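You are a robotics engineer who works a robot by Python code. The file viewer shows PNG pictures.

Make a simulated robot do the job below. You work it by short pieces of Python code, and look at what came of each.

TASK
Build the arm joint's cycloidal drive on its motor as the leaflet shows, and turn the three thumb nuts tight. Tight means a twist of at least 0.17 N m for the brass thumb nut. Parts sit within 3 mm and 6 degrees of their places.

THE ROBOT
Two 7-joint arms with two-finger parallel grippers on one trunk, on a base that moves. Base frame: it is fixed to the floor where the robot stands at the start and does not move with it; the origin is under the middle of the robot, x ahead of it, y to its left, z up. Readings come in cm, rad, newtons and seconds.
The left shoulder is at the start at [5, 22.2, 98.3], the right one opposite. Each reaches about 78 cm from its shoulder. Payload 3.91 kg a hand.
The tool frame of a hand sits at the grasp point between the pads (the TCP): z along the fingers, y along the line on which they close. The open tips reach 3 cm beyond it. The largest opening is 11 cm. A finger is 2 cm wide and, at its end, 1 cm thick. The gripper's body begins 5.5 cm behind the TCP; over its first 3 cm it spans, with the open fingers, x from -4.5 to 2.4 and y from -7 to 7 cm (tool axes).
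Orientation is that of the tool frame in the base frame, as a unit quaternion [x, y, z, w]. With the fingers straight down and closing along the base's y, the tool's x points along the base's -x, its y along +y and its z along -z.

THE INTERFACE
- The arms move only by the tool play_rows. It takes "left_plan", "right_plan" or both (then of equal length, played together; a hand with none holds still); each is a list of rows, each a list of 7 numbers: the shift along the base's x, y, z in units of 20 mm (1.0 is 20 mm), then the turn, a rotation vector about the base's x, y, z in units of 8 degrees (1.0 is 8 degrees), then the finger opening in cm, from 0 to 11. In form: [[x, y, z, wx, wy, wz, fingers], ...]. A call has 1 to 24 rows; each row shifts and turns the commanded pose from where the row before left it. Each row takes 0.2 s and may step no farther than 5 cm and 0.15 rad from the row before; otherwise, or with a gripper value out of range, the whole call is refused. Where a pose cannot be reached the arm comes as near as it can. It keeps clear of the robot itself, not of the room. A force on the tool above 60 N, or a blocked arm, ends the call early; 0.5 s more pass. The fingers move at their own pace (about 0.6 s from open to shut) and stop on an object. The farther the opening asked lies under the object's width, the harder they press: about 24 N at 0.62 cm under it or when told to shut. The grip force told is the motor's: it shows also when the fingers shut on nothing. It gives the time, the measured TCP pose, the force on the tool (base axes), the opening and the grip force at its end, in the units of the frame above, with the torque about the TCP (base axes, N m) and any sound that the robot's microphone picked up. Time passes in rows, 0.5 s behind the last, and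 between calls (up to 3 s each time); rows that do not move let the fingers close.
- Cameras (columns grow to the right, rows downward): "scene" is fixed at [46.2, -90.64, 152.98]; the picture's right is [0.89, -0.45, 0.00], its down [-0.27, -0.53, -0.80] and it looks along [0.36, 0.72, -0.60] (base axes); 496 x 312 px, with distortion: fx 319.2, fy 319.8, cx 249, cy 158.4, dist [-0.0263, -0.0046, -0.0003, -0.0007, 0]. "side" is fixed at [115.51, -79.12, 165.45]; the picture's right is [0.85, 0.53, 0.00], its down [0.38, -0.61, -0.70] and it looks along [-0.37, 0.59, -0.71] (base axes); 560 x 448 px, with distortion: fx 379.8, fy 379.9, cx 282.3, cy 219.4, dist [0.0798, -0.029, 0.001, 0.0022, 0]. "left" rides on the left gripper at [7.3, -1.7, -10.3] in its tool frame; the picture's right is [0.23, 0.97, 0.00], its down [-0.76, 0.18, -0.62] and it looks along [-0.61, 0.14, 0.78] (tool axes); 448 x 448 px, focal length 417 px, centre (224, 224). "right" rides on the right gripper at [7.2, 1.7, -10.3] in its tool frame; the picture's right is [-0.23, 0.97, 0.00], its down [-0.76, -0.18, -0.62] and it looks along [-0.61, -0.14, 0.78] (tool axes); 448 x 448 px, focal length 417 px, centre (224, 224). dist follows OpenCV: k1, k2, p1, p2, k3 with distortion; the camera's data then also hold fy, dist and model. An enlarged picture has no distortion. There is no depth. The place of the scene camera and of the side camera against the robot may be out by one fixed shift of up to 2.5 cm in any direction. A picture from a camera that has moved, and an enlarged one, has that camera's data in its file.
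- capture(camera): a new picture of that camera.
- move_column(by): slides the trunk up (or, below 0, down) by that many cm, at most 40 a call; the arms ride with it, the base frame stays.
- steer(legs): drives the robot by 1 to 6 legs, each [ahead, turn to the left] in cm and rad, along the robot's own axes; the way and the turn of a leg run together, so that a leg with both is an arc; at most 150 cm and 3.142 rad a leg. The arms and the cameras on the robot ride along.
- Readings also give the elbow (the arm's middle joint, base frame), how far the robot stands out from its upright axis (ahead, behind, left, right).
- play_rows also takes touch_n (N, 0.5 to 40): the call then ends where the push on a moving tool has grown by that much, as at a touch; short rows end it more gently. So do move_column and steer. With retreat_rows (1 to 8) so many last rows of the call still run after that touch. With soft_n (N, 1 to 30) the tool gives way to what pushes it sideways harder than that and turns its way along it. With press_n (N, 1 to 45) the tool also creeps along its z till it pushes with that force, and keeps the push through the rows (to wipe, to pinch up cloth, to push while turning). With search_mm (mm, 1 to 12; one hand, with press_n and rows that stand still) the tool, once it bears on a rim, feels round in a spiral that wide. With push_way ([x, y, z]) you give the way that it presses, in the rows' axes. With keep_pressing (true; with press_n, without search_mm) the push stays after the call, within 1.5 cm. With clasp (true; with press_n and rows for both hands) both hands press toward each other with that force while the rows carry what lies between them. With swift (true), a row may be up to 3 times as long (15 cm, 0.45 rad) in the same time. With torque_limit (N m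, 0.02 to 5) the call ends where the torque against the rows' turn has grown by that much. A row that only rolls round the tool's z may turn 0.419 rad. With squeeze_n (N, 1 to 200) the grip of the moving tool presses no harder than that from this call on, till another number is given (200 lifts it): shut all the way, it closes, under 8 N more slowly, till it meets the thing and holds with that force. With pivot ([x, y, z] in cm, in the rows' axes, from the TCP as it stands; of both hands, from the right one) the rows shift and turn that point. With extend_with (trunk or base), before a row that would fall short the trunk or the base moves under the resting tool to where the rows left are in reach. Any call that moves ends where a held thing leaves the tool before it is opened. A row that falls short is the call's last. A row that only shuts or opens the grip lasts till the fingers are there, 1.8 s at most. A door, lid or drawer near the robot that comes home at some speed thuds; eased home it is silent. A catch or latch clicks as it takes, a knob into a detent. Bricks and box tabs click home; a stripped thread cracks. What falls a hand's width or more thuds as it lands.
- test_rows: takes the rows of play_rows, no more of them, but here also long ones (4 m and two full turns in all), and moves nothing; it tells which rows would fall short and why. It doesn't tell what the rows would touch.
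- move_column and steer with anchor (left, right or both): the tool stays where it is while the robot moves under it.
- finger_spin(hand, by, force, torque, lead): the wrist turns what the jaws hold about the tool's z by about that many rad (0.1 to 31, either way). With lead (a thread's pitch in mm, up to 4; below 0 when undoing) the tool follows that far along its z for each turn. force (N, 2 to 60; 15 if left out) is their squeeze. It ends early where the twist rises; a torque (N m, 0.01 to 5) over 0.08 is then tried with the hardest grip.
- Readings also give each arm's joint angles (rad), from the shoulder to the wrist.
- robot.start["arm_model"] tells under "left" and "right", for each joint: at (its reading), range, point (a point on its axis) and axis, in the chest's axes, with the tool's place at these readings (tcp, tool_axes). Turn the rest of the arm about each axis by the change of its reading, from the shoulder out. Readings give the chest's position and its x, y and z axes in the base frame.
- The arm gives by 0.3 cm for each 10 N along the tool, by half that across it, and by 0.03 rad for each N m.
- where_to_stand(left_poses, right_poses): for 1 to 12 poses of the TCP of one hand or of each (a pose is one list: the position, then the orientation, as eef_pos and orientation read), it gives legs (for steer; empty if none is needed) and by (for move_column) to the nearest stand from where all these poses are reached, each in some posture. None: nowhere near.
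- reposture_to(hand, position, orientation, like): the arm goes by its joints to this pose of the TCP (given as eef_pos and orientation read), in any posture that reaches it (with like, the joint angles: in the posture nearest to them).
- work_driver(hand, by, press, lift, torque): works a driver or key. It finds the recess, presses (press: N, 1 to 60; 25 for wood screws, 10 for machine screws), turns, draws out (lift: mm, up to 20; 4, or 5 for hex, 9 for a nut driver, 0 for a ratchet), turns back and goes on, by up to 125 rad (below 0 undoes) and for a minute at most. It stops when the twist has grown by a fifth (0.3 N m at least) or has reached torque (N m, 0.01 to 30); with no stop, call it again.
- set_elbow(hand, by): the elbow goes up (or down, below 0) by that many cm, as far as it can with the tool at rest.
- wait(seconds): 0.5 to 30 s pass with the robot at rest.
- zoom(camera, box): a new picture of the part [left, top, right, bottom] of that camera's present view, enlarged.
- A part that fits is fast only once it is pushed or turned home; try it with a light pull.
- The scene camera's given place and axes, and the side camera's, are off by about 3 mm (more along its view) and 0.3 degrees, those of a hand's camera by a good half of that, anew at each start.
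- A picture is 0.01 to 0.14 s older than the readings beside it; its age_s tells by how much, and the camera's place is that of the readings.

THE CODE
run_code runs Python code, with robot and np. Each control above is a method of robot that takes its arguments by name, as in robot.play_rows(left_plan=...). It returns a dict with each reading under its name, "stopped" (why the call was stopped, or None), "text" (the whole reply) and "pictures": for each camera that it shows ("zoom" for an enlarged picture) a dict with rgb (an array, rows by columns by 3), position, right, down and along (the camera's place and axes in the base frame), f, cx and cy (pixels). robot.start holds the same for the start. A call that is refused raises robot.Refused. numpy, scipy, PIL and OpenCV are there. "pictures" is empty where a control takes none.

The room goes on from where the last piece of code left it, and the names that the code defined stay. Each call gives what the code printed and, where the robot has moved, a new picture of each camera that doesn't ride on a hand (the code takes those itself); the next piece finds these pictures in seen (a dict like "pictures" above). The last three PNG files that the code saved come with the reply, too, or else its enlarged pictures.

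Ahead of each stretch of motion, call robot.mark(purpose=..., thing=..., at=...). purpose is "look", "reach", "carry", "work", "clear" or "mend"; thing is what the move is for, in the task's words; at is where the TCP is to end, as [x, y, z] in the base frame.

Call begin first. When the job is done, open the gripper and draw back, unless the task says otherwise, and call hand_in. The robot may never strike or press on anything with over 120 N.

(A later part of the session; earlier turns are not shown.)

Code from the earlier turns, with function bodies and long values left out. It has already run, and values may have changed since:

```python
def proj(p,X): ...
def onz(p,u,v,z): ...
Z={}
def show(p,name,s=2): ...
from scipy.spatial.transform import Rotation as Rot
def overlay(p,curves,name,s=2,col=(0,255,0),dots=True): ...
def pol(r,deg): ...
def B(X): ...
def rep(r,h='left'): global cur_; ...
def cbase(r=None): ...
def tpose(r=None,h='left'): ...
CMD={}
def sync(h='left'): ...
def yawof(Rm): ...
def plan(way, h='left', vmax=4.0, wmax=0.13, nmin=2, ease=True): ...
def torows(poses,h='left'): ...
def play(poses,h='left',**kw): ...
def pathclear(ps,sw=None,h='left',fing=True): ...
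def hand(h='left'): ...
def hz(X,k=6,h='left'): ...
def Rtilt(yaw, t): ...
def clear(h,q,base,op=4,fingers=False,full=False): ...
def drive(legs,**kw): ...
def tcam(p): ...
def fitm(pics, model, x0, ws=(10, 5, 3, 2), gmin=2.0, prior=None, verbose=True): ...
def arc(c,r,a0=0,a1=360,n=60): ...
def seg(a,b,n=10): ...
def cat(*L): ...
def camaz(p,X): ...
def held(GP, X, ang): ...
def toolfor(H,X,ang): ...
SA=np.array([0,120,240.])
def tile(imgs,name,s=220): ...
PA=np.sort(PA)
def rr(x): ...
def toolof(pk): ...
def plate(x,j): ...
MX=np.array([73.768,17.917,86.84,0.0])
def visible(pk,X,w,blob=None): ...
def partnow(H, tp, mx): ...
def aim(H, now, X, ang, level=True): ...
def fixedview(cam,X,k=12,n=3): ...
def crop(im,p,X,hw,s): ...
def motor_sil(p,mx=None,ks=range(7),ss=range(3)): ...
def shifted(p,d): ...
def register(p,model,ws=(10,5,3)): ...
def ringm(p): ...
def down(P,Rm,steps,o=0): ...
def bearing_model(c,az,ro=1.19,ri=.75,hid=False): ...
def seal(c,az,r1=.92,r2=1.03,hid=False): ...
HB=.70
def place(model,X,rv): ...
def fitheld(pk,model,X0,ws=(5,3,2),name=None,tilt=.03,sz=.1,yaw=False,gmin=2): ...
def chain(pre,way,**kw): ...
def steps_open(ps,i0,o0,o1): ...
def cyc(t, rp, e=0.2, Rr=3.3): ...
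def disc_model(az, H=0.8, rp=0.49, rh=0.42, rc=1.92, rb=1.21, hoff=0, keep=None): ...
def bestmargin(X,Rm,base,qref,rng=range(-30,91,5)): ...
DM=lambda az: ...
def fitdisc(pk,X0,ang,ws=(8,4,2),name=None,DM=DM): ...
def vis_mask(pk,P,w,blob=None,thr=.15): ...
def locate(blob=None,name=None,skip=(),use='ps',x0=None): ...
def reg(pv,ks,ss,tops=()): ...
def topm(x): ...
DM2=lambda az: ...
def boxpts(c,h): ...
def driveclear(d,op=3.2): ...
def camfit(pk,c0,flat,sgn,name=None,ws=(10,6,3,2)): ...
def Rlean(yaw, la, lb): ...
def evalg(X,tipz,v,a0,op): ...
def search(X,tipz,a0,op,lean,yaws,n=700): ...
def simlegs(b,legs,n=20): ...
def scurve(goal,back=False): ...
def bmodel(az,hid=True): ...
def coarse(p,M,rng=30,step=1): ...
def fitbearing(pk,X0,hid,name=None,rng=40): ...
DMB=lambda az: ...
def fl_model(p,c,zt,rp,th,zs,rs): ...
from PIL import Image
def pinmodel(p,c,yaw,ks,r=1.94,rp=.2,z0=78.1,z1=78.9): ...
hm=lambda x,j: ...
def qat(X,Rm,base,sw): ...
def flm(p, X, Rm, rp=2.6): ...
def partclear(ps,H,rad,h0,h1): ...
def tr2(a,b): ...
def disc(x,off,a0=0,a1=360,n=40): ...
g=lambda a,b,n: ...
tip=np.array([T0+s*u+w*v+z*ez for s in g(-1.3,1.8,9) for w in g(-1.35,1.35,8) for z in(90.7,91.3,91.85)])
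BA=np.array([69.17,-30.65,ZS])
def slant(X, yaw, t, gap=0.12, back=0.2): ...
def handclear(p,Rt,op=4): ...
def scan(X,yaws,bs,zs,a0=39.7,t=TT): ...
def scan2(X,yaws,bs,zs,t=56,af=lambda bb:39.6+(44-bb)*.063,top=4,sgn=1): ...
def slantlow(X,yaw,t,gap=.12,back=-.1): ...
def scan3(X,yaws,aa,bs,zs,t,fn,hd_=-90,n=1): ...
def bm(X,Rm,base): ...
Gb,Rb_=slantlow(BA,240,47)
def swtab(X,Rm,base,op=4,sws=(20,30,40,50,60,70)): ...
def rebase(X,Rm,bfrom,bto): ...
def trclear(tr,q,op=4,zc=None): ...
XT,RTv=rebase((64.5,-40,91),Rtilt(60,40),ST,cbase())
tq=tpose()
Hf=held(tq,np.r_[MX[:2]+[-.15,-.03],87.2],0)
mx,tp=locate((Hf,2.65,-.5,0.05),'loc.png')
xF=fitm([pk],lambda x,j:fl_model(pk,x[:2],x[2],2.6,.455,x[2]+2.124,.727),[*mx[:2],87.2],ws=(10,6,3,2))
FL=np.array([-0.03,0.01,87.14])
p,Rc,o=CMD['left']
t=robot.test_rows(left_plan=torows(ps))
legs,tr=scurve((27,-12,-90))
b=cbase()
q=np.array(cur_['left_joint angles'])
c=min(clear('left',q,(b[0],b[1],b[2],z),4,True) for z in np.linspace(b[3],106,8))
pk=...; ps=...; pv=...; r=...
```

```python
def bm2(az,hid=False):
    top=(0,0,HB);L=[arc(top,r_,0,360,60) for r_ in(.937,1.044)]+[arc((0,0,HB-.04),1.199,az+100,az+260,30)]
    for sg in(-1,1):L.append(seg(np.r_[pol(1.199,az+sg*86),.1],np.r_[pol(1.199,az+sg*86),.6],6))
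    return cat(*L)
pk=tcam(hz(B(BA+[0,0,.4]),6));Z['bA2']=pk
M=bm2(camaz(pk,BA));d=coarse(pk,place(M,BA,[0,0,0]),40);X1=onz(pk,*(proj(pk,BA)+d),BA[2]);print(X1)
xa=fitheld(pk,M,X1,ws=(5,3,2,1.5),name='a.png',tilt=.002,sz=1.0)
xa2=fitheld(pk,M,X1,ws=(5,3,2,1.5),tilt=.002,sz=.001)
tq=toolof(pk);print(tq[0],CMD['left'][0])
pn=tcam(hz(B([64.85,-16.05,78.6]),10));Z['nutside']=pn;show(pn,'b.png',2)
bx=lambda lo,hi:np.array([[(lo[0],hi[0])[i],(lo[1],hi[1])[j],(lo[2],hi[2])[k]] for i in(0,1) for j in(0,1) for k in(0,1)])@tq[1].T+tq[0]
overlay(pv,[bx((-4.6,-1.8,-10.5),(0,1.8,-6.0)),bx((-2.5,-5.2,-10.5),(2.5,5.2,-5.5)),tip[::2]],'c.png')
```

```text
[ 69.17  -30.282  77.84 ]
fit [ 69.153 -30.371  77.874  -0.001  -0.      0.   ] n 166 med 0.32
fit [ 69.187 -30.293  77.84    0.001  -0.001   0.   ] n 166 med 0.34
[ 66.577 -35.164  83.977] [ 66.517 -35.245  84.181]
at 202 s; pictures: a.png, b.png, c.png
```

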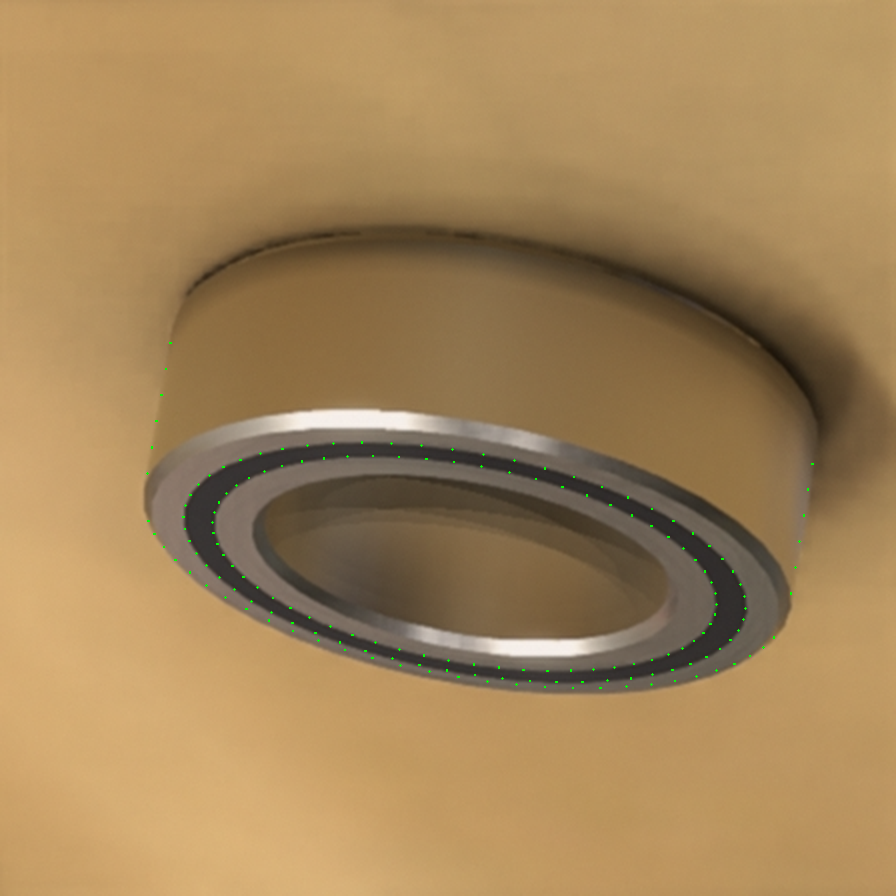

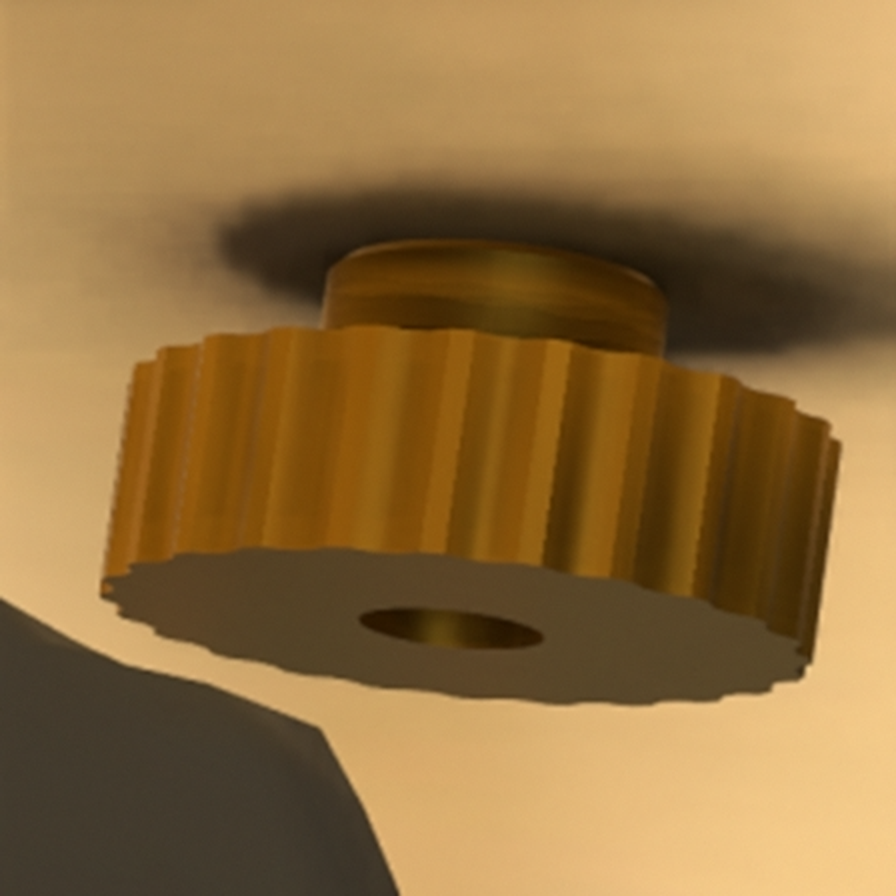

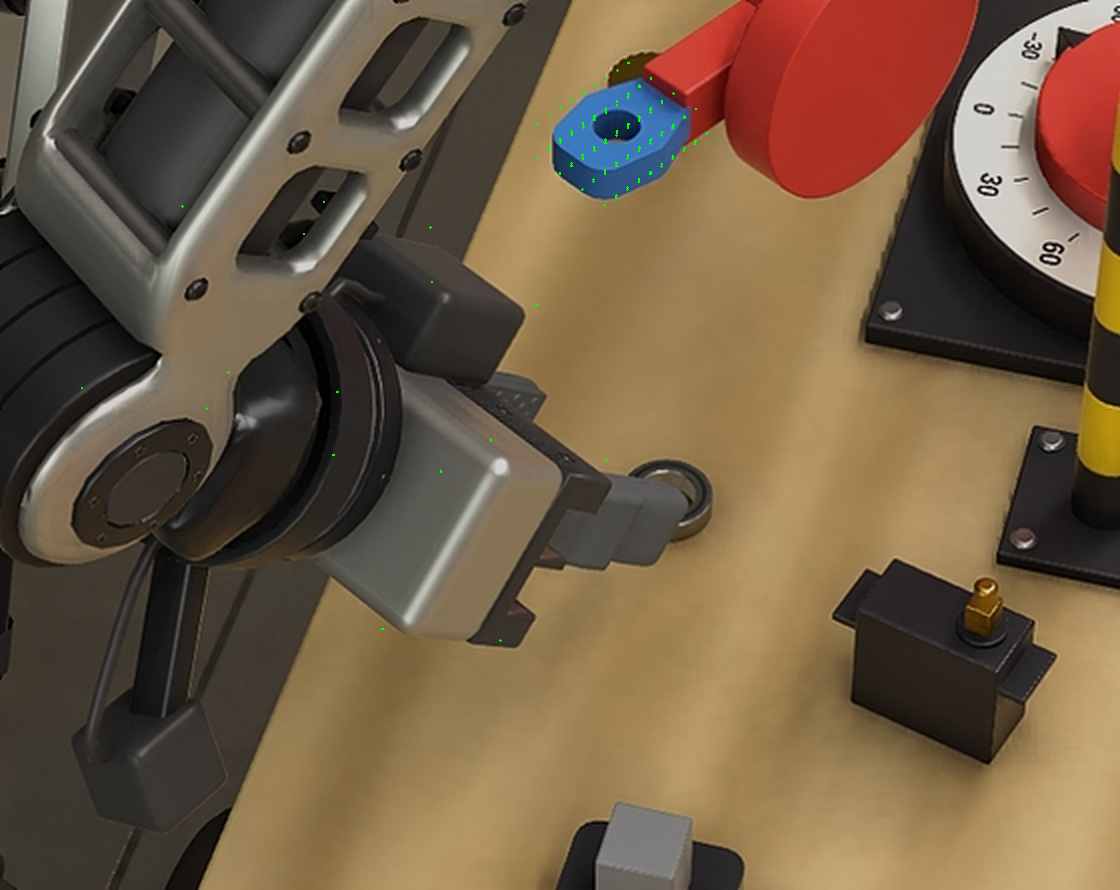

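```python
BA=np.array([69.17,-30.33,77.86])
Gb,Rb_=slantlow(BA,240,47,gap=.13,back=0.0);print(Gb,handclear(Gb,Rb_))
off=(CMD['left'][0]-tq[0])*[1,1,.6]
ps=plan([(Gb+off-1.0*Rb_[:,2],Rb_,4)],vmax=1.6,ease=False)+[(Gb+off-s*Rb_[:,2],Rb_,4) for s in(.5,.2,0)]
r=play(ps,touch_n=4)
pk=tcam(hz(B(BA+[0,0,.4]),3.5));Z['bA3']=pk;tq=toolof(pk)
M=bm2(camaz(pk,BA));d=coarse(pk,place(M,BA,[0,0,0]),40);X1=onz(pk,*(proj(pk,BA)+d),BA[2])
xa=fitheld(pk,M,X1,ws=(5,3,2,1.5),name='a.png',tilt=.002,sz=1.0)
cor=tq[0]+tq[1]@[1,0,3.05];print('corner - bearing',(cor-xa[:3]).round(2),'along',((cor-xa[:3])[:2]@pol(1,60)).round(2),'across',((cor-xa[:3])[:2]@pol(1,150)).round(2))
pv=fixedview('side',BA+[-1,-1,4],k=7,n=2);show(pv,'c.png',2)
```

```text
[ 68.396 -31.671  80.801] 1.9h
t 204.3 stop None | tcp [ 68.42 -31.61  80.8 ] yaw 60.0 z [ 0.359  0.636 -0.683] F [0.6, -0.1, -0.4] M [-0.01, 0.0, -0.01] w 4.06 0.0
   q [-0.806  2.225  0.058  2.126 -1.333  1.422  0.195] sw 40 base [ 27.15 -11.79] -89.4 chest [ 27.34 -11.94 106.02] [44.5, 29.3, 53.2, 33.9]
    ["left joints allow a turn about the tool's z of: [3.142, -2.793]"]
fit [ 69.16  -30.323  77.937  -0.001  -0.     -0.   ] n 166 med 0.29
corner - bearing [0.03 0.02 0.07] along 0.03 across -0.02
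at 204 s; pictures: scene, side, a.png, c.png
```

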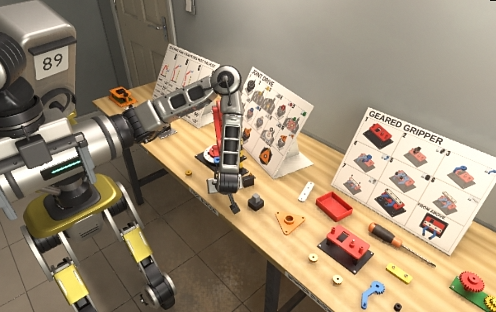

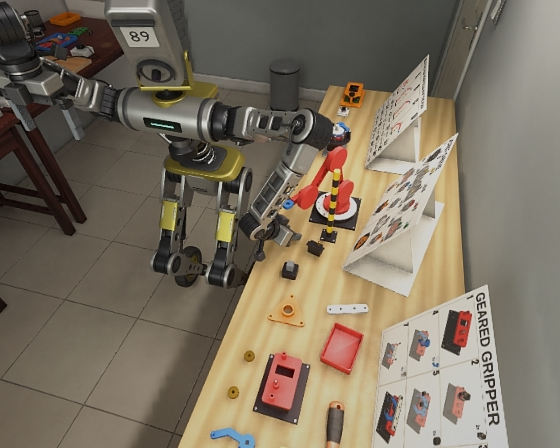

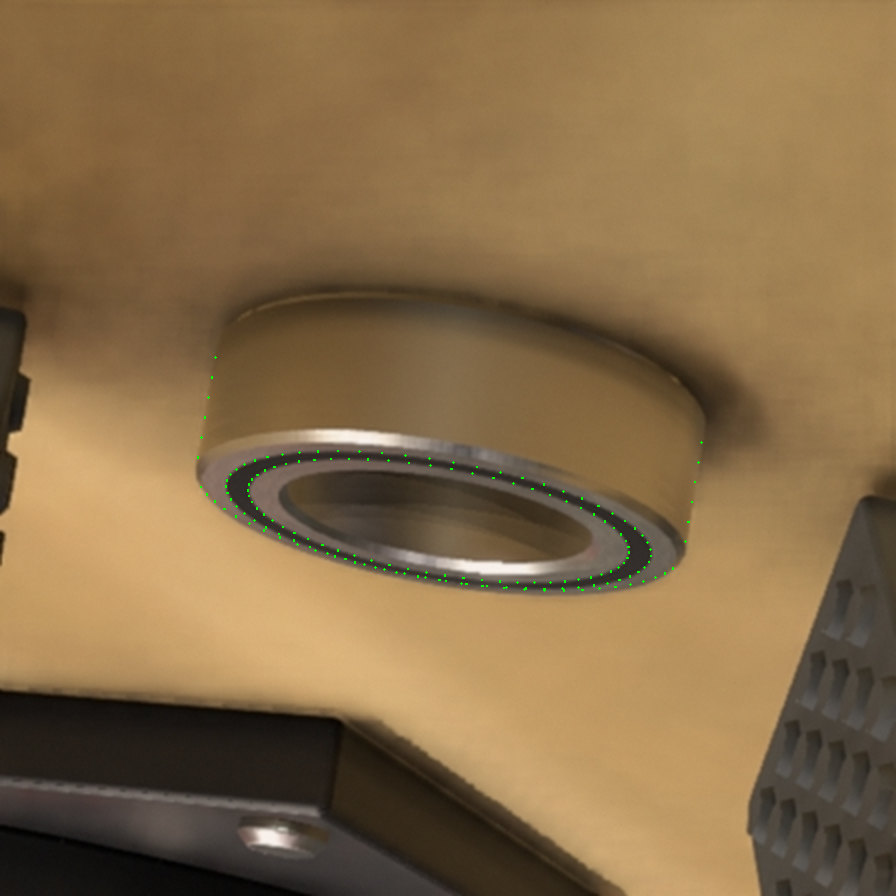

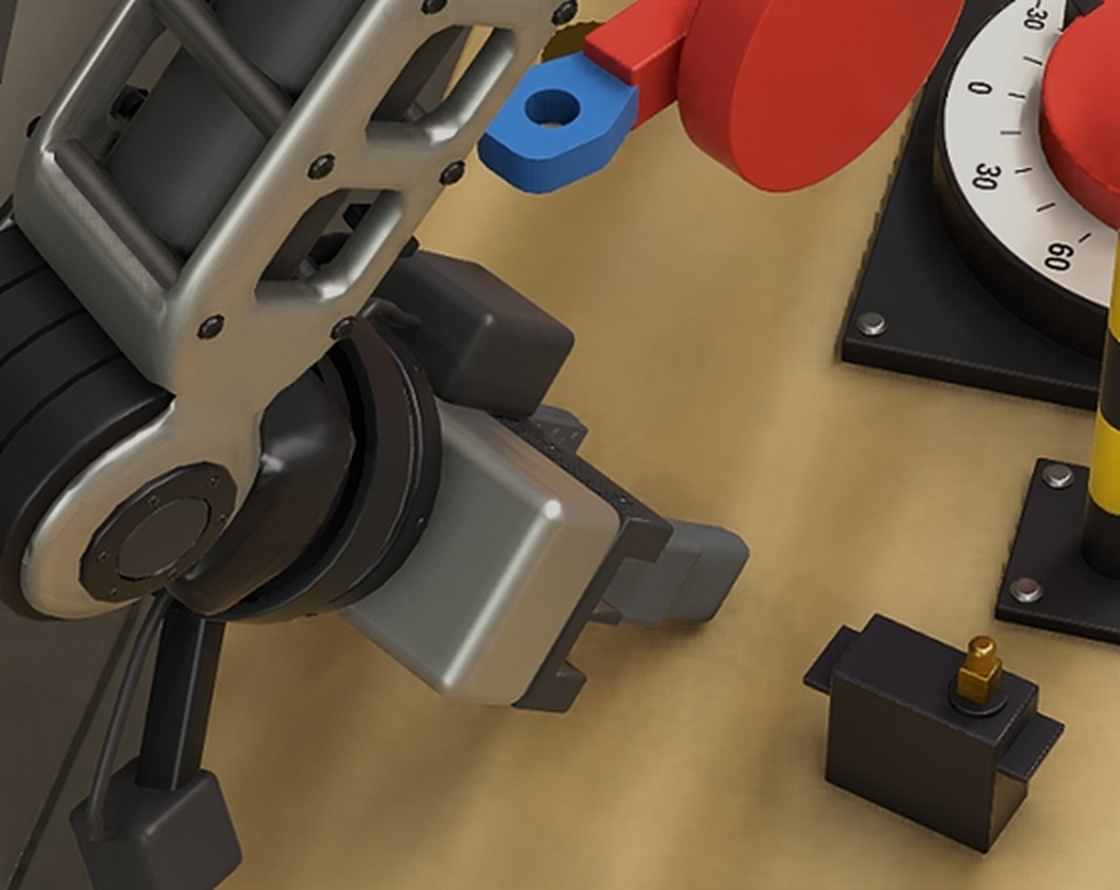

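```python
p,Rc,o=CMD['left']
r=play([(p,Rc,0)],squeeze_n=20)
pk=tcam(hz(B(BA+[0,0,.4]),4.5));Z['bA4']=pk;GP=toolof(pk)
def bm3(az):
    top=(0,0,HB);L=[arc(top,r_,az-85,az+265,60) for r_ in(.937,1.044)]+[arc((0,0,HB-.04),1.199,az+125,az+235,30),arc((0,0,.04),1.199,az-50,az+50,16)]
    return cat(*L)
M=bm3(camaz(pk,BA))
xg=fitheld(pk,M,xa[:3],ws=(8,5,3,2,1.5),name='a.png',tilt=.05,sz=1.0)
cor=GP[0]+GP[1]@[1,0,3.05];print('corner - bearing',(cor-xg[:3]).round(2))
```

```text
t 205.3 stop None | tcp [ 68.4 -31.6  80.8] yaw 59.9 z [ 0.364  0.634 -0.682] F [-0.9, 0.5, -0.4] M [0.0, 0.03, 0.0] w 2.31 19.2
   q [-0.81   2.227  0.059  2.124 -1.332  1.422  0.195] sw 39 base [ 27.15 -11.79] -89.4 chest [ 27.33 -11.94 106.02] [44.5, 29.3, 53.1, 33.9]
    ["left joints allow a turn about the tool's z of: [3.142, -2.793]"]
fit [ 69.179 -30.268  77.937  -0.001  -0.002   0.   ] n 170 med 0.27
corner - bearing [0.02 0.02 0.08]
at 205 s; pictures: scene, side, a.png
```

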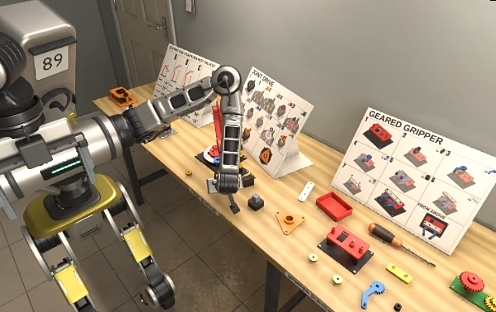

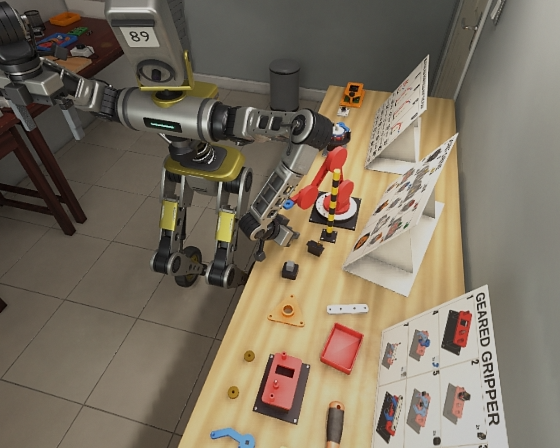

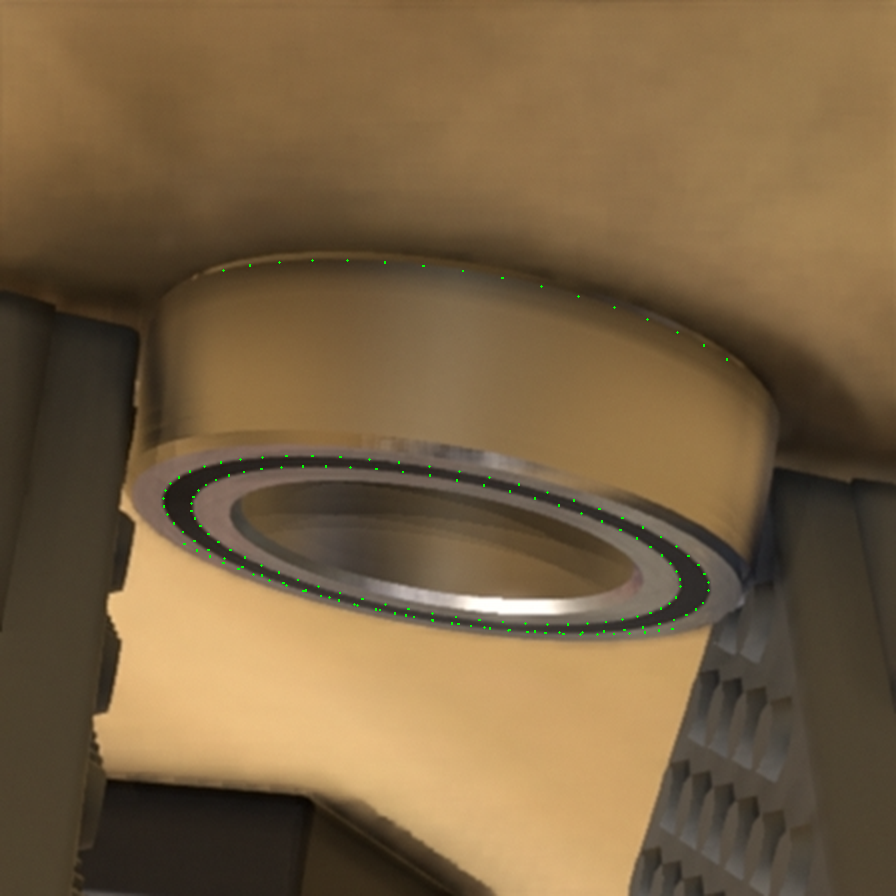

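```python
HA=held(GP,xg[:3],0);print(HA[0])
b=cbase();tr=np.array([[b[0]+s*np.cos(b[2]),b[1]+s*np.sin(b[2]),b[2]] for s in np.linspace(0,-45,24)])
for X in [(62,-39,90),(63,-39,93),(64,-38,96),(65,-38,98)]:
  for yaw in (60,75,90):
    Rm=Rtilt(yaw,47);swtab(np.array(X,float),Rm,b,2.4,(40,50,60));q=qat(X,Rm,b,50)
    if q is not None:print('     ',yaw,trclear(tr,q,2.4))
Image.fromarray(seen['scene']['rgb']).save('scene.png')
```

```text
[1.075 0.011 3.084]
[ 62. -39.  90.] 40:0.09/5.9fing:tip 50:0.23/5.9fing:tip 60:0.14/5.9fing:tip
      60 (1.2214479251700374, 'fing:tip', [27.0, -4.0])
[ 62. -39.  90.] 40:0.14/5.3fing:tip 50:0.27/5.3fing:tip 60:0.16/5.3fing:tip
      75 (0.6891481625482039, 'hand:tip', [27.0, 2.0])
[ 62. -39.  90.] 40:0.19/5.0fing:tip 50:0.30/5.0fing:tip 60:0.20/5.0fing:tip
      90 (0.11358776693585826, 'cam:tip', [27.0, 10.0])
[ 63. -39.  93.] 40:0.10/5.0fing:tip 50:0.21/5.0fing:tip 60:0.08/5.0fing:tip
      60 (0.09745256510595146, 'fing:tip', [27.0, -6.0])
[ 63. -39.  93.] 40:0.14/4.4fing:tip 50:0.21/4.4fing:tip 60:0.10/4.4fing:tip
      75 (-0.14484338682452558, 'fing:tip', [27.0, -6.0])
[ 63. -39.  93.] 40:0.18/4.1fing:tip 50:0.23/4.1fing:tip 60:0.13/4.1fing:tip
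      90 (0.3525084248491721, 'fing:tip', [27.0, -6.0])
[ 64. -38.  96.] 40:0.11/4.6fing:tip 50:0.16/4.6fing:tip 60:0.03/4.6fing:tip
      60 (1.3731151829180337, 'fing:tip', [27.0, -6.0])
[ 64. -38.  96.] 40:0.14/4.2fing:tip 50:0.15/4.2fing:tip 60:0.04/4.2fing:tip
      75 (1.2738210019413514, 'fing:tip', [27.0, -4.0])
[ 64. -38.  96.] 40:0.17/3.9fing:tip 50:0.17/3.9fing:tip 60:0.07/3.9fing:tip
      90 (1.3727271822977654, 'fing:tip', [27.0, -6.0])
[ 65. -38.  98.] 40:0.10/5.6fing:tip 50:0.11/5.6fing:tip 60:-
      60 (2.830522759307871, 'fing:tip', [27.0, -2.0])
[ 65. -38.  98.] 40:0.13/5.4fing:tip 50:0.10/5.4fing:tip 60:-
      75 (2.8270408383539394, 'fing:tip', [27.0, -4.0])
[ 65. -38.  98.] 40:0.17/4.9fing:tip 50:0.11/4.9fing:tip 60:0.01/4.9fing:tip
      90 (2.870559741128595, 'fing:tip', [27.0, -4.0])
at 205 s; pictures: scene.png
```

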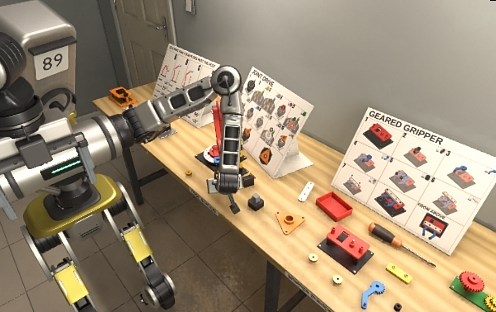

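```python
p,Rc,o=CMD['left']
XT2,RT2=np.array([64.5,-38.5,100]),Rtilt(80,37)
swtab(XT2,RT2,b,2.4,(40,50,60));print(trclear(tr,qat(XT2,RT2,b,50),2.4))
way=[(p-2*Rc[:,2]+[0,0,.3],Rc,0),(p-8*Rc[:,2],Rc,0),((63.8,-39.5,93),Rtilt(68,43),0),(XT2,RT2,0)]
ps=plan(way,vmax=3.2);print(len(ps));pathclear([(a,b_,2.4) for a,b_,c in ps],(40,50));t=robot.test_rows(left_plan=torows(ps));print(t['text'])
robot.mark(purpose='carry',thing='third bearing',at=[float(v) for v in B(toolfor(HA,np.r_[MX[:2],87.25],45)[0])])
if t['text'].startswith('every'):
    r=play(ps)
    pk=tcam(hz(B(tpose()[0]+tpose()[1]@HA[0]),4.5));tq=toolof(pk)
    overlay(pk,[place(bm3(np.degrees(np.arctan2(*((tq[1]@HA[1]).T@(pk['position']-tq[0]))[1::-1]))),tq[0]+tq[1]@HA[0],Rot.from_matrix(tq[1]@HA[1]).as_rotvec())[0]],'a.png')
    c=trclear(tr,np.array(cur_['left_joint angles']),2.4);print(c)
```

```text
[ 64.5 -38.5 100. ] 40:0.11/7.2fing:tip 50:0.20/7.2fing:tip 60:0.09/7.2fing:tip
(4.393445201621317, 'fing:tip', [27.0, -2.0])
10
{40: (1.7, 'hand:tip', 0.11), 50: (1.7, 'hand:tip', 0.2)}
every row is in reach
t 207.8 stop None | tcp [ 64.45 -38.5   99.76] yaw 79.9 z [ 0.106  0.595 -0.797] F [0.2, -0.4, 0.1] M [0.01, 0.0, -0.04] w 2.31 19.2
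   q [-0.291  2.272  0.19   1.927 -0.824  1.843  0.227] sw 53 base [ 27.15 -11.79] -89.4 chest [ 27.33 -11.96 106.02] [44.5, 29.3, 52.0, 33.9]
    ["left joints allow a turn about the tool's z of: [3.316, -2.967]"]
(4.193776990309193, 'fing:tip', [27.0, -2.0])
at 208 s; pictures: scene, side, a.png
```

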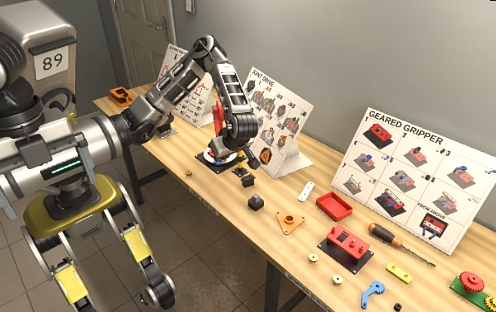

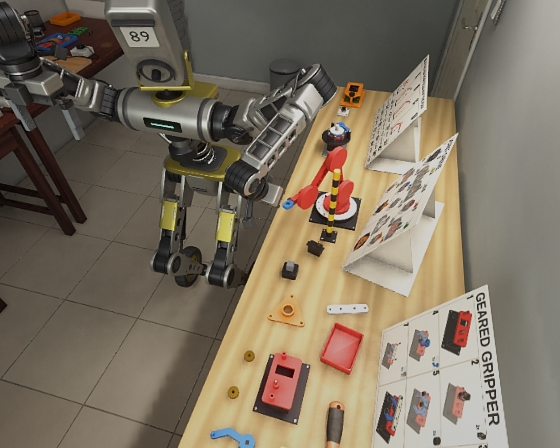

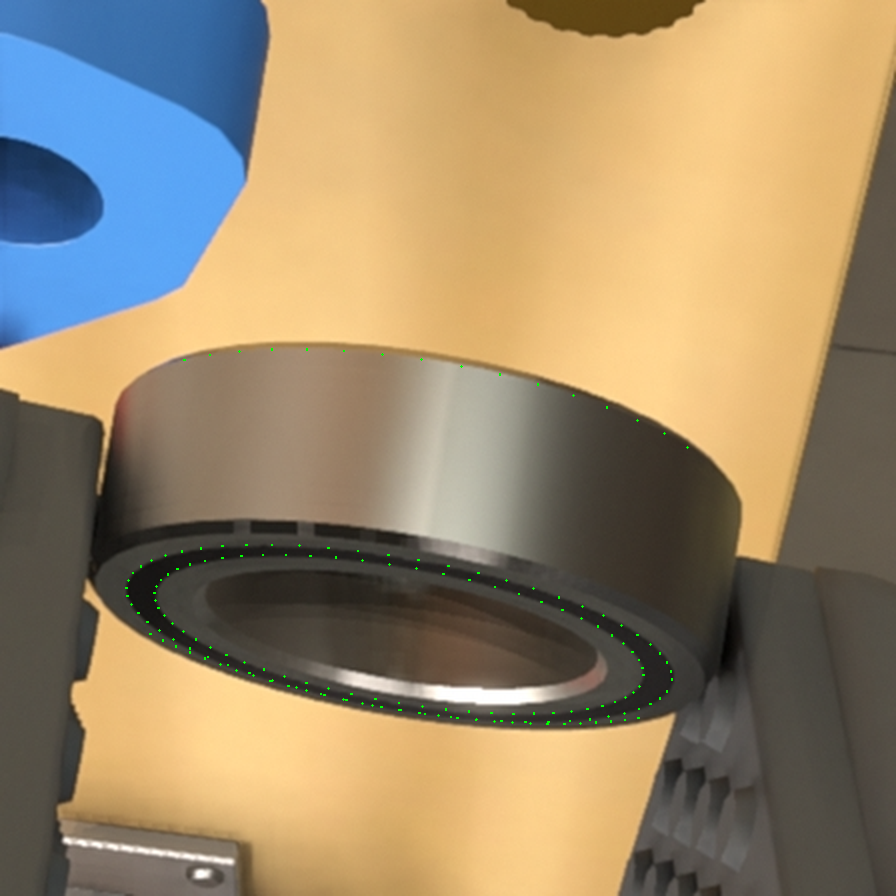

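```python
r=drive([(-46,0)])
Ph,Rh=toolfor(HA,np.r_[MX[:2]+[-.1,0.1],90.3],60);print(Ph,yawof(Rh))
p,Rc,o=CMD['left']
ps=plan([((71.5,14,97),Rtilt(108,44),0),(Ph,Rh,0)],vmax=3);print(len(ps));pathclear([(a,b_,2.4) for a,b_,c in ps],(40,50));t=robot.test_rows(left_plan=torows(ps));print(t['text'])
print([(a+b_@HA[0]).round(1).tolist() for a,b_,c in ps])
if t['text'].startswith('every') and not r['stopped']:
    r=play(ps)
    pw=tcam(hand());show(pw,'b.png',2)
    pk=tcam(hz(B(np.r_[MX[:2],89.0]),2.5));show(pk,'a.png',2)
```

```text
t 210.4 stop None | tcp [64.04  8.14 99.92] yaw 79.8 z [ 0.107  0.591 -0.8  ] F [0.4, 1.0, 0.3] M [-0.03, 0.03, 0.03] w 2.31 18.8
   q [-0.291  2.272  0.19   1.929 -0.824  1.841  0.227] sw 53 base [26.83 34.53] -89.3 chest [ 26.83  34.91 105.85] [44.3, 29.3, 52.0, 33.9]
[74.445 16.713 93.191] 119.89270997637647
8
{40: (9.6, 'cam:P', 0.12), 50: (9.6, 'cam:P', 0.15)}
every row is in reach
[[64.9, 9.7, 96.8], [66.3, 10.9, 96.6], [67.9, 12.3, 96.0], [69.4, 13.7, 95.1], [70.9, 15.1, 94.2], [72.2, 16.4, 92.8], [73.2, 17.5, 91.2], [73.7, 18.0, 90.3]]
t 212.6 stop None | tcp [74.71 16.62 93.08] yaw 119.8 z [-0.365  0.634 -0.682] F [-0.1, 0.0, 0.0] M [-0.02, 0.0, 0.01] w 2.31 19.0
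   q [-0.009  2.142 -0.595  1.724 -0.752  1.773  0.262] sw 44 base [26.83 34.53] -89.3 chest [ 26.8   34.8  105.93] [44.5, 29.3, 59.3, 33.9]
    ["left joints allow a turn about the tool's z of: [3.491, -3.142]"]
at 213 s; pictures: scene, side, b.png, a.png
```

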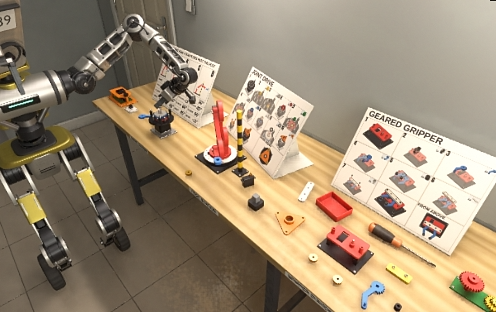

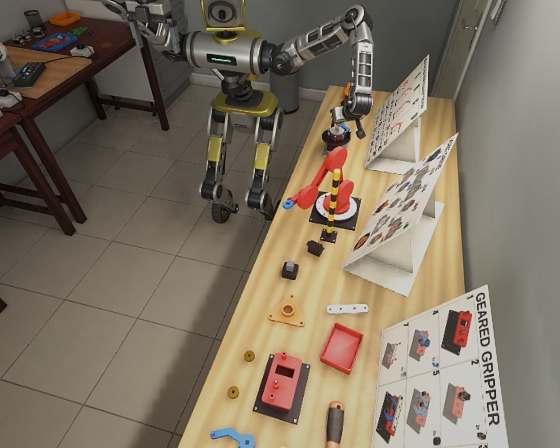

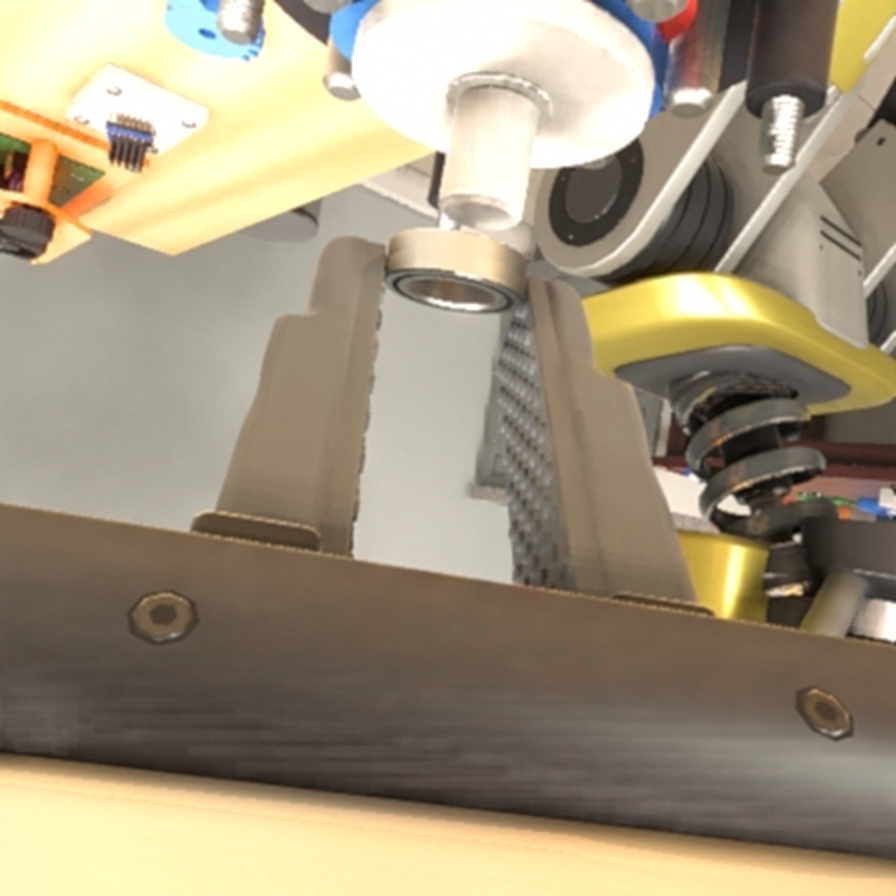

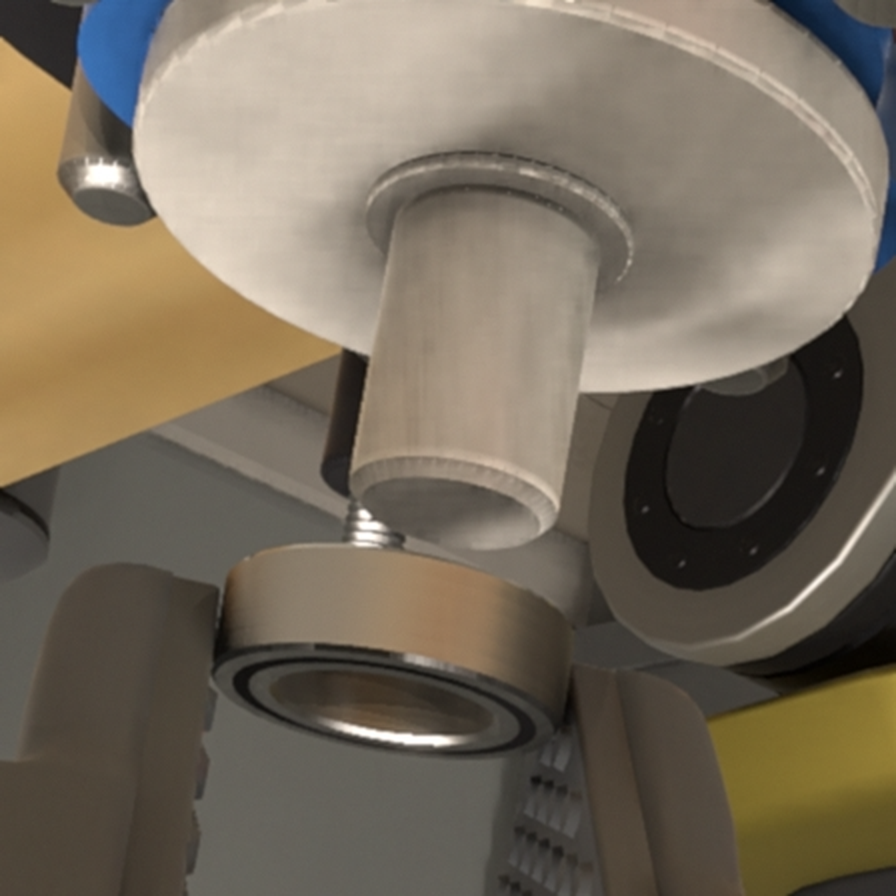

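```python
def flm2(p,X):
    az=camaz(p,X);D=np.linalg.norm(np.array(p['position'])[:2]-X[:2]);a1=np.degrees(np.arccos(2.6/D));a2=np.degrees(np.arccos(.727/D))
    L=[arc((*X[:2],X[2]-.02),2.59,az+a1+5,az+155,20),arc((*X[:2],X[2]-.02),2.59,az+205,az+360-a1-5,20)]
    for sg in(-1,1):L+=[seg(np.r_[X[:2]+pol(.727,az+sg*a2),X[2]+.6],np.r_[X[:2]+pol(.727,az+sg*a2),X[2]+1.9],14),seg(np.r_[X[:2]+pol(2.6,az+sg*a1),X[2]-.38],np.r_[X[:2]+pol(2.6,az+sg*a1),X[2]-.08],4)]
    return cat(*L)
def meas_b(x0):
    pk=tcam(hz(B(np.r_[x0[:2],88.3]),2.2));tq=toolof(pk)
    M=flm2(pk,x0);d=coarse(pk,M,40);X1=onz(pk,*(proj(pk,x0)+d),x0[2])
    xs=fitm([pk],lambda x,j:flm2(pk,x),X1,ws=(6,4,2,1.5),gmin=1.2)
    Xb=tq[0]+tq[1]@HA[0];Rm=tq[1]@HA[1]
    pb=tcam(hz(B(Xb+[0,0,.4]),4.5));tb=toolof(pb);Xb2=tb[0]+tb[1]@HA[0]
    xb=fitheld(pb,bm3(camaz(pb,Xb2)),Xb2,ws=(3,2,1.5),tilt=.05,sz=1.0);print('slip',(xb[:3]-Xb2).round(3),'tilt nominal',Rm[:2,2].round(3))
    overlay(pk,[flm2(pk,xs)[0],place(bm3(camaz(pk,Xb)),Xb,[0,0,0])[0]],'a.png')
    d=Xb-xs;print('bearing - flange',d.round(3),'along',(d[:2]@pol(1,120)).round(3),'across',(d[:2]@pol(1,210)).round(3));return xs,Xb,Rm
xs,Xb,Rm=meas_b(np.r_[MX[:2],87.14])
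pv=fixedview('side',np.r_[MX[:2],89],k=16,n=4);show(pv,'b.png',2)
pv2=fixedview('scene',np.r_[MX[:2],89],k=16,n=4);show(pv2,'c.png',2)
```

```text
fit [73.707 17.863 87.358] n 76 med 0.28
fit [73.919 17.941 90.212  0.005 -0.003 -0.   ] n 169 med 0.2
slip [ 0.007 -0.009  0.004] tilt nominal [-0.001 -0.003]
bearing - flange [0.204 0.087 2.849] along -0.027 across -0.22
at 213 s; pictures: a.png, b.png, c.png
```

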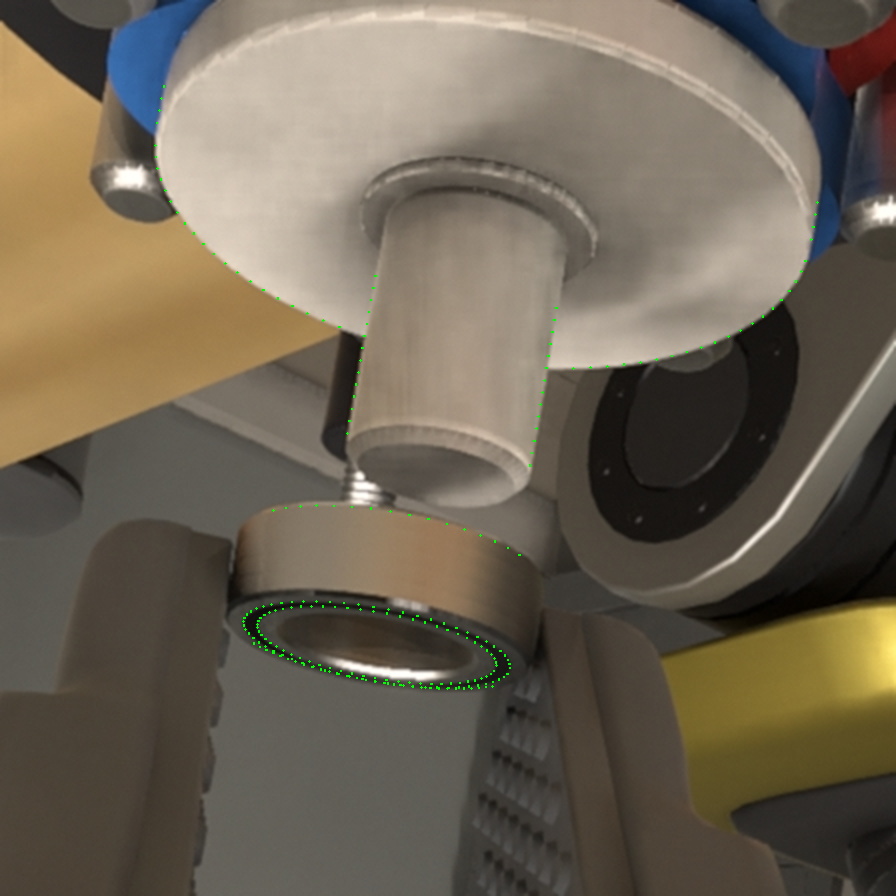

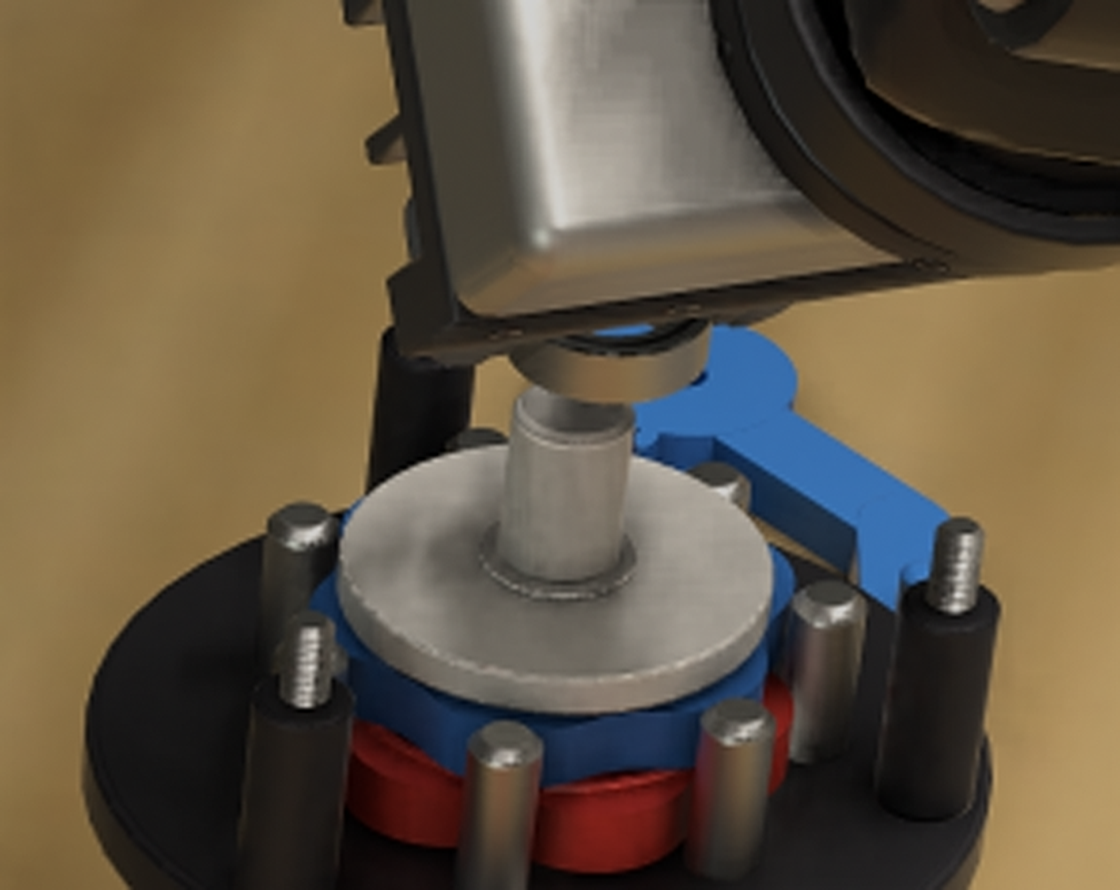

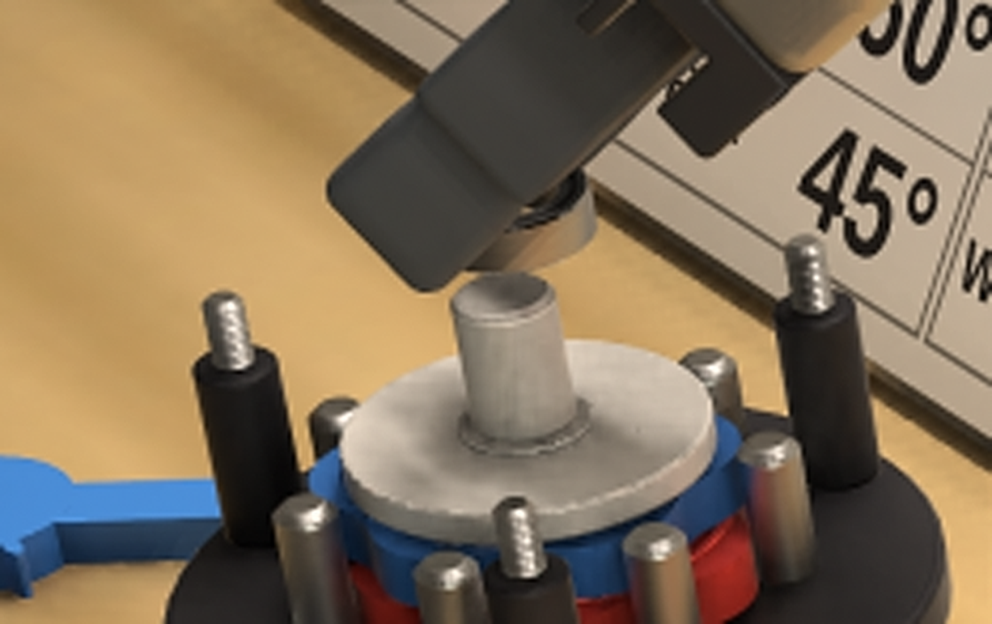

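```python
def flm3(p,X):
    az=camaz(p,X);L=[arc((*X[:2],X[2]-.44),2.59,az-70,az+70,30),arc((*X[:2],X[2]-.02),2.59,az+95,az+150,14),arc((*X[:2],X[2]-.02),2.59,az+210,az+265,14)]
    for sg in(-90,90):L.append(seg(np.r_[X[:2]+pol(.727,az+sg),X[2]+.6],np.r_[X[:2]+pol(.727,az+sg),X[2]+1.8],12))
    return cat(*L)
def bfix(p,X,a0):
    az=camaz(p,X);L=[arc((*X[:2],X[2]+.03),1.18,az+a0,az+85,24),seg(np.r_[X[:2]+pol(1.199,az+90),X[2]+.08],np.r_[X[:2]+pol(1.199,az+90),X[2]+.55],8)]
    return cat(*L)
def cross(pv,pv2,d0):
    PP=[pv,pv2];F=[np.r_[fitm([p],lambda x,j:flm3(p,np.r_[x,87.14]),MX[:2],ws=(8,4,2),gmin=1,verbose=False),87.14] for p in PP]
    mdl=lambda x,j:bfix(PP[j],F[j]+x,(-70,-20)[j])
    d=fitm(PP,mdl,d0,ws=(4,3,2),gmin=1,prior=lambda x:np.r_[(x[2]-d0[2])/.03]);print('fixed: along',(d[:2]@pol(1,120)).round(3),'across',(d[:2]@pol(1,210)).round(3))
    overlay(pv,[flm3(pv,F[0])[0],mdl(d,0)[0]],'b.png');overlay(pv2,[flm3(pv2,F[1])[0],mdl(d,1)[0]],'c.png');return d
dfx=cross(pv,pv2,Xb-xs)
```

```text
fit [0.306 0.014 2.919] n 65 med 0.24
fixed: along -0.141 across -0.272
at 213 s; pictures: b.png, c.png
```

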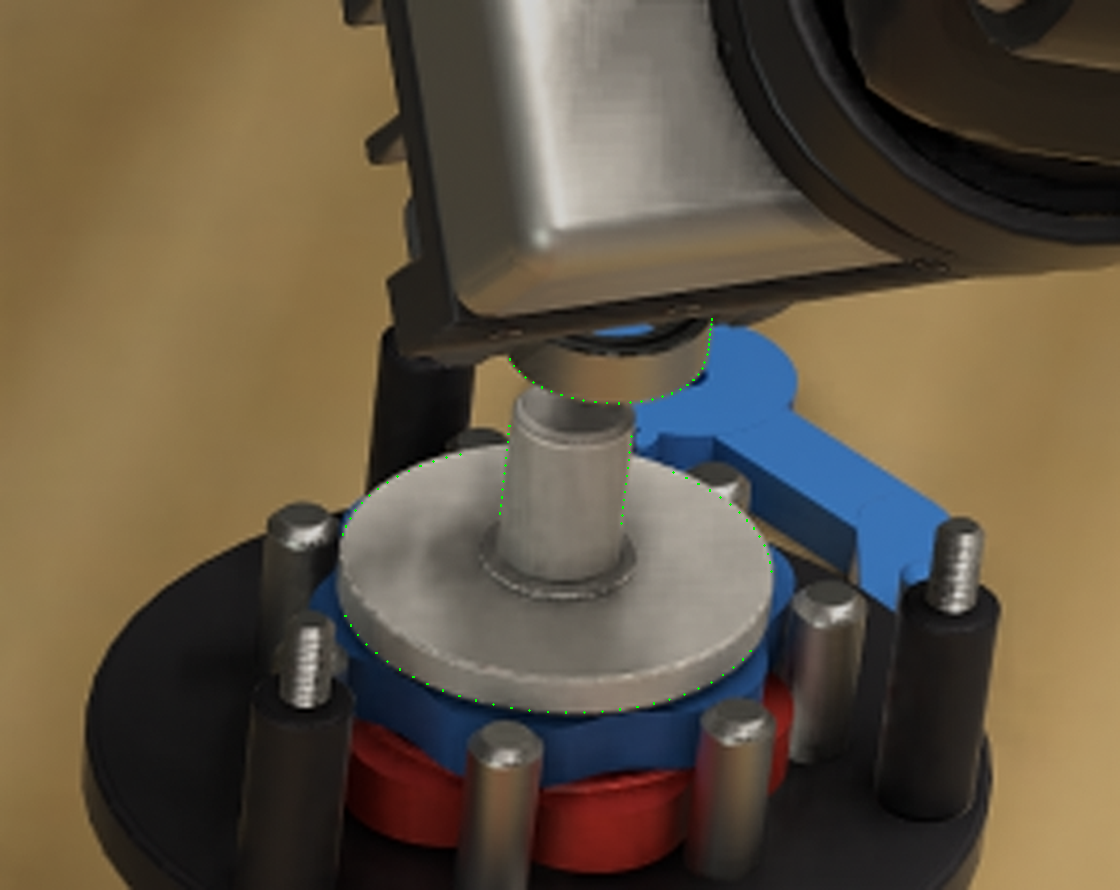

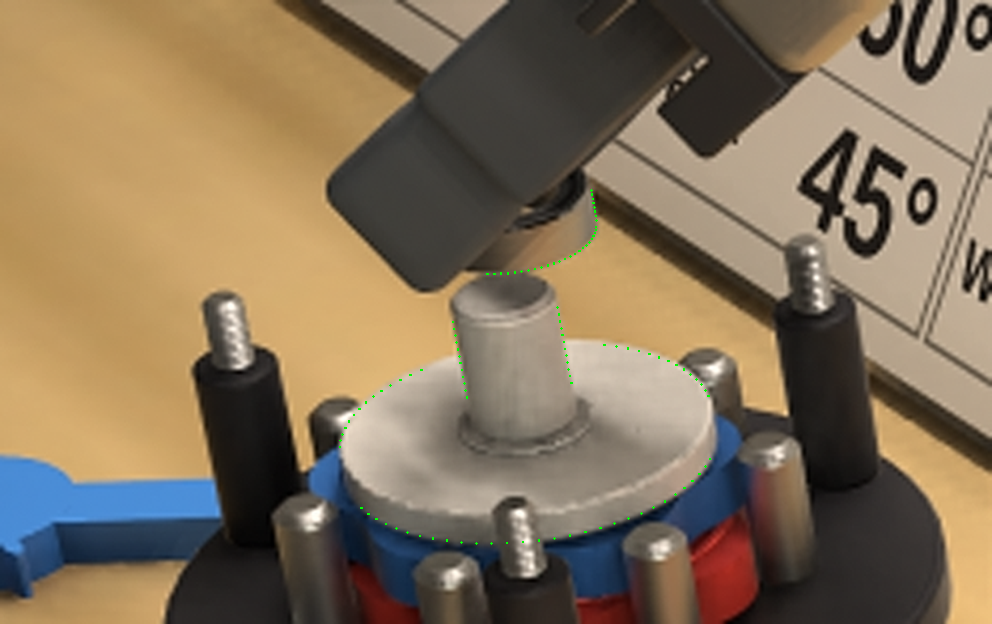

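```python
x0=np.r_[xs[:2]+[0,.1],86.95,0]
mx,tp=locate((HA,1.25,0,.7),'loc.png',x0=x0)
Xb=tp[0]+tp[1]@HA[0];d=Xb-(np.r_[mx[:2]+FL[:2],mx[2]+FL[2]-MX[2]]);print(d.round(3),'along',(d[:2]@pol(1,120)).round(3),'across',(d[:2]@pol(1,210)).round(3))
pw=tcam(hand());overlay(pw,[arc(mx[:3]+np.r_[pol(3.3,PA[k]),0],.224,n=12)[0] for k in range(7)]+[arc(mx[:3]+np.r_[pol(4.698,SA[k]),1.65],.196,n=12)[0] for k in range(3)],'a.png')
```

```text
rim [73.44  18.268 86.805  0.   ] 110 motor [73.482 18.177 86.873  0.062] ['p1', 'p2', 'p3', 'p4', 's0', 's2'] [19.4 16.4 16.9 29.  26.2 16.6]
[ 0.46  -0.238  3.035] along -0.436 across -0.279
at 213 s; pictures: loc.png, a.png
```

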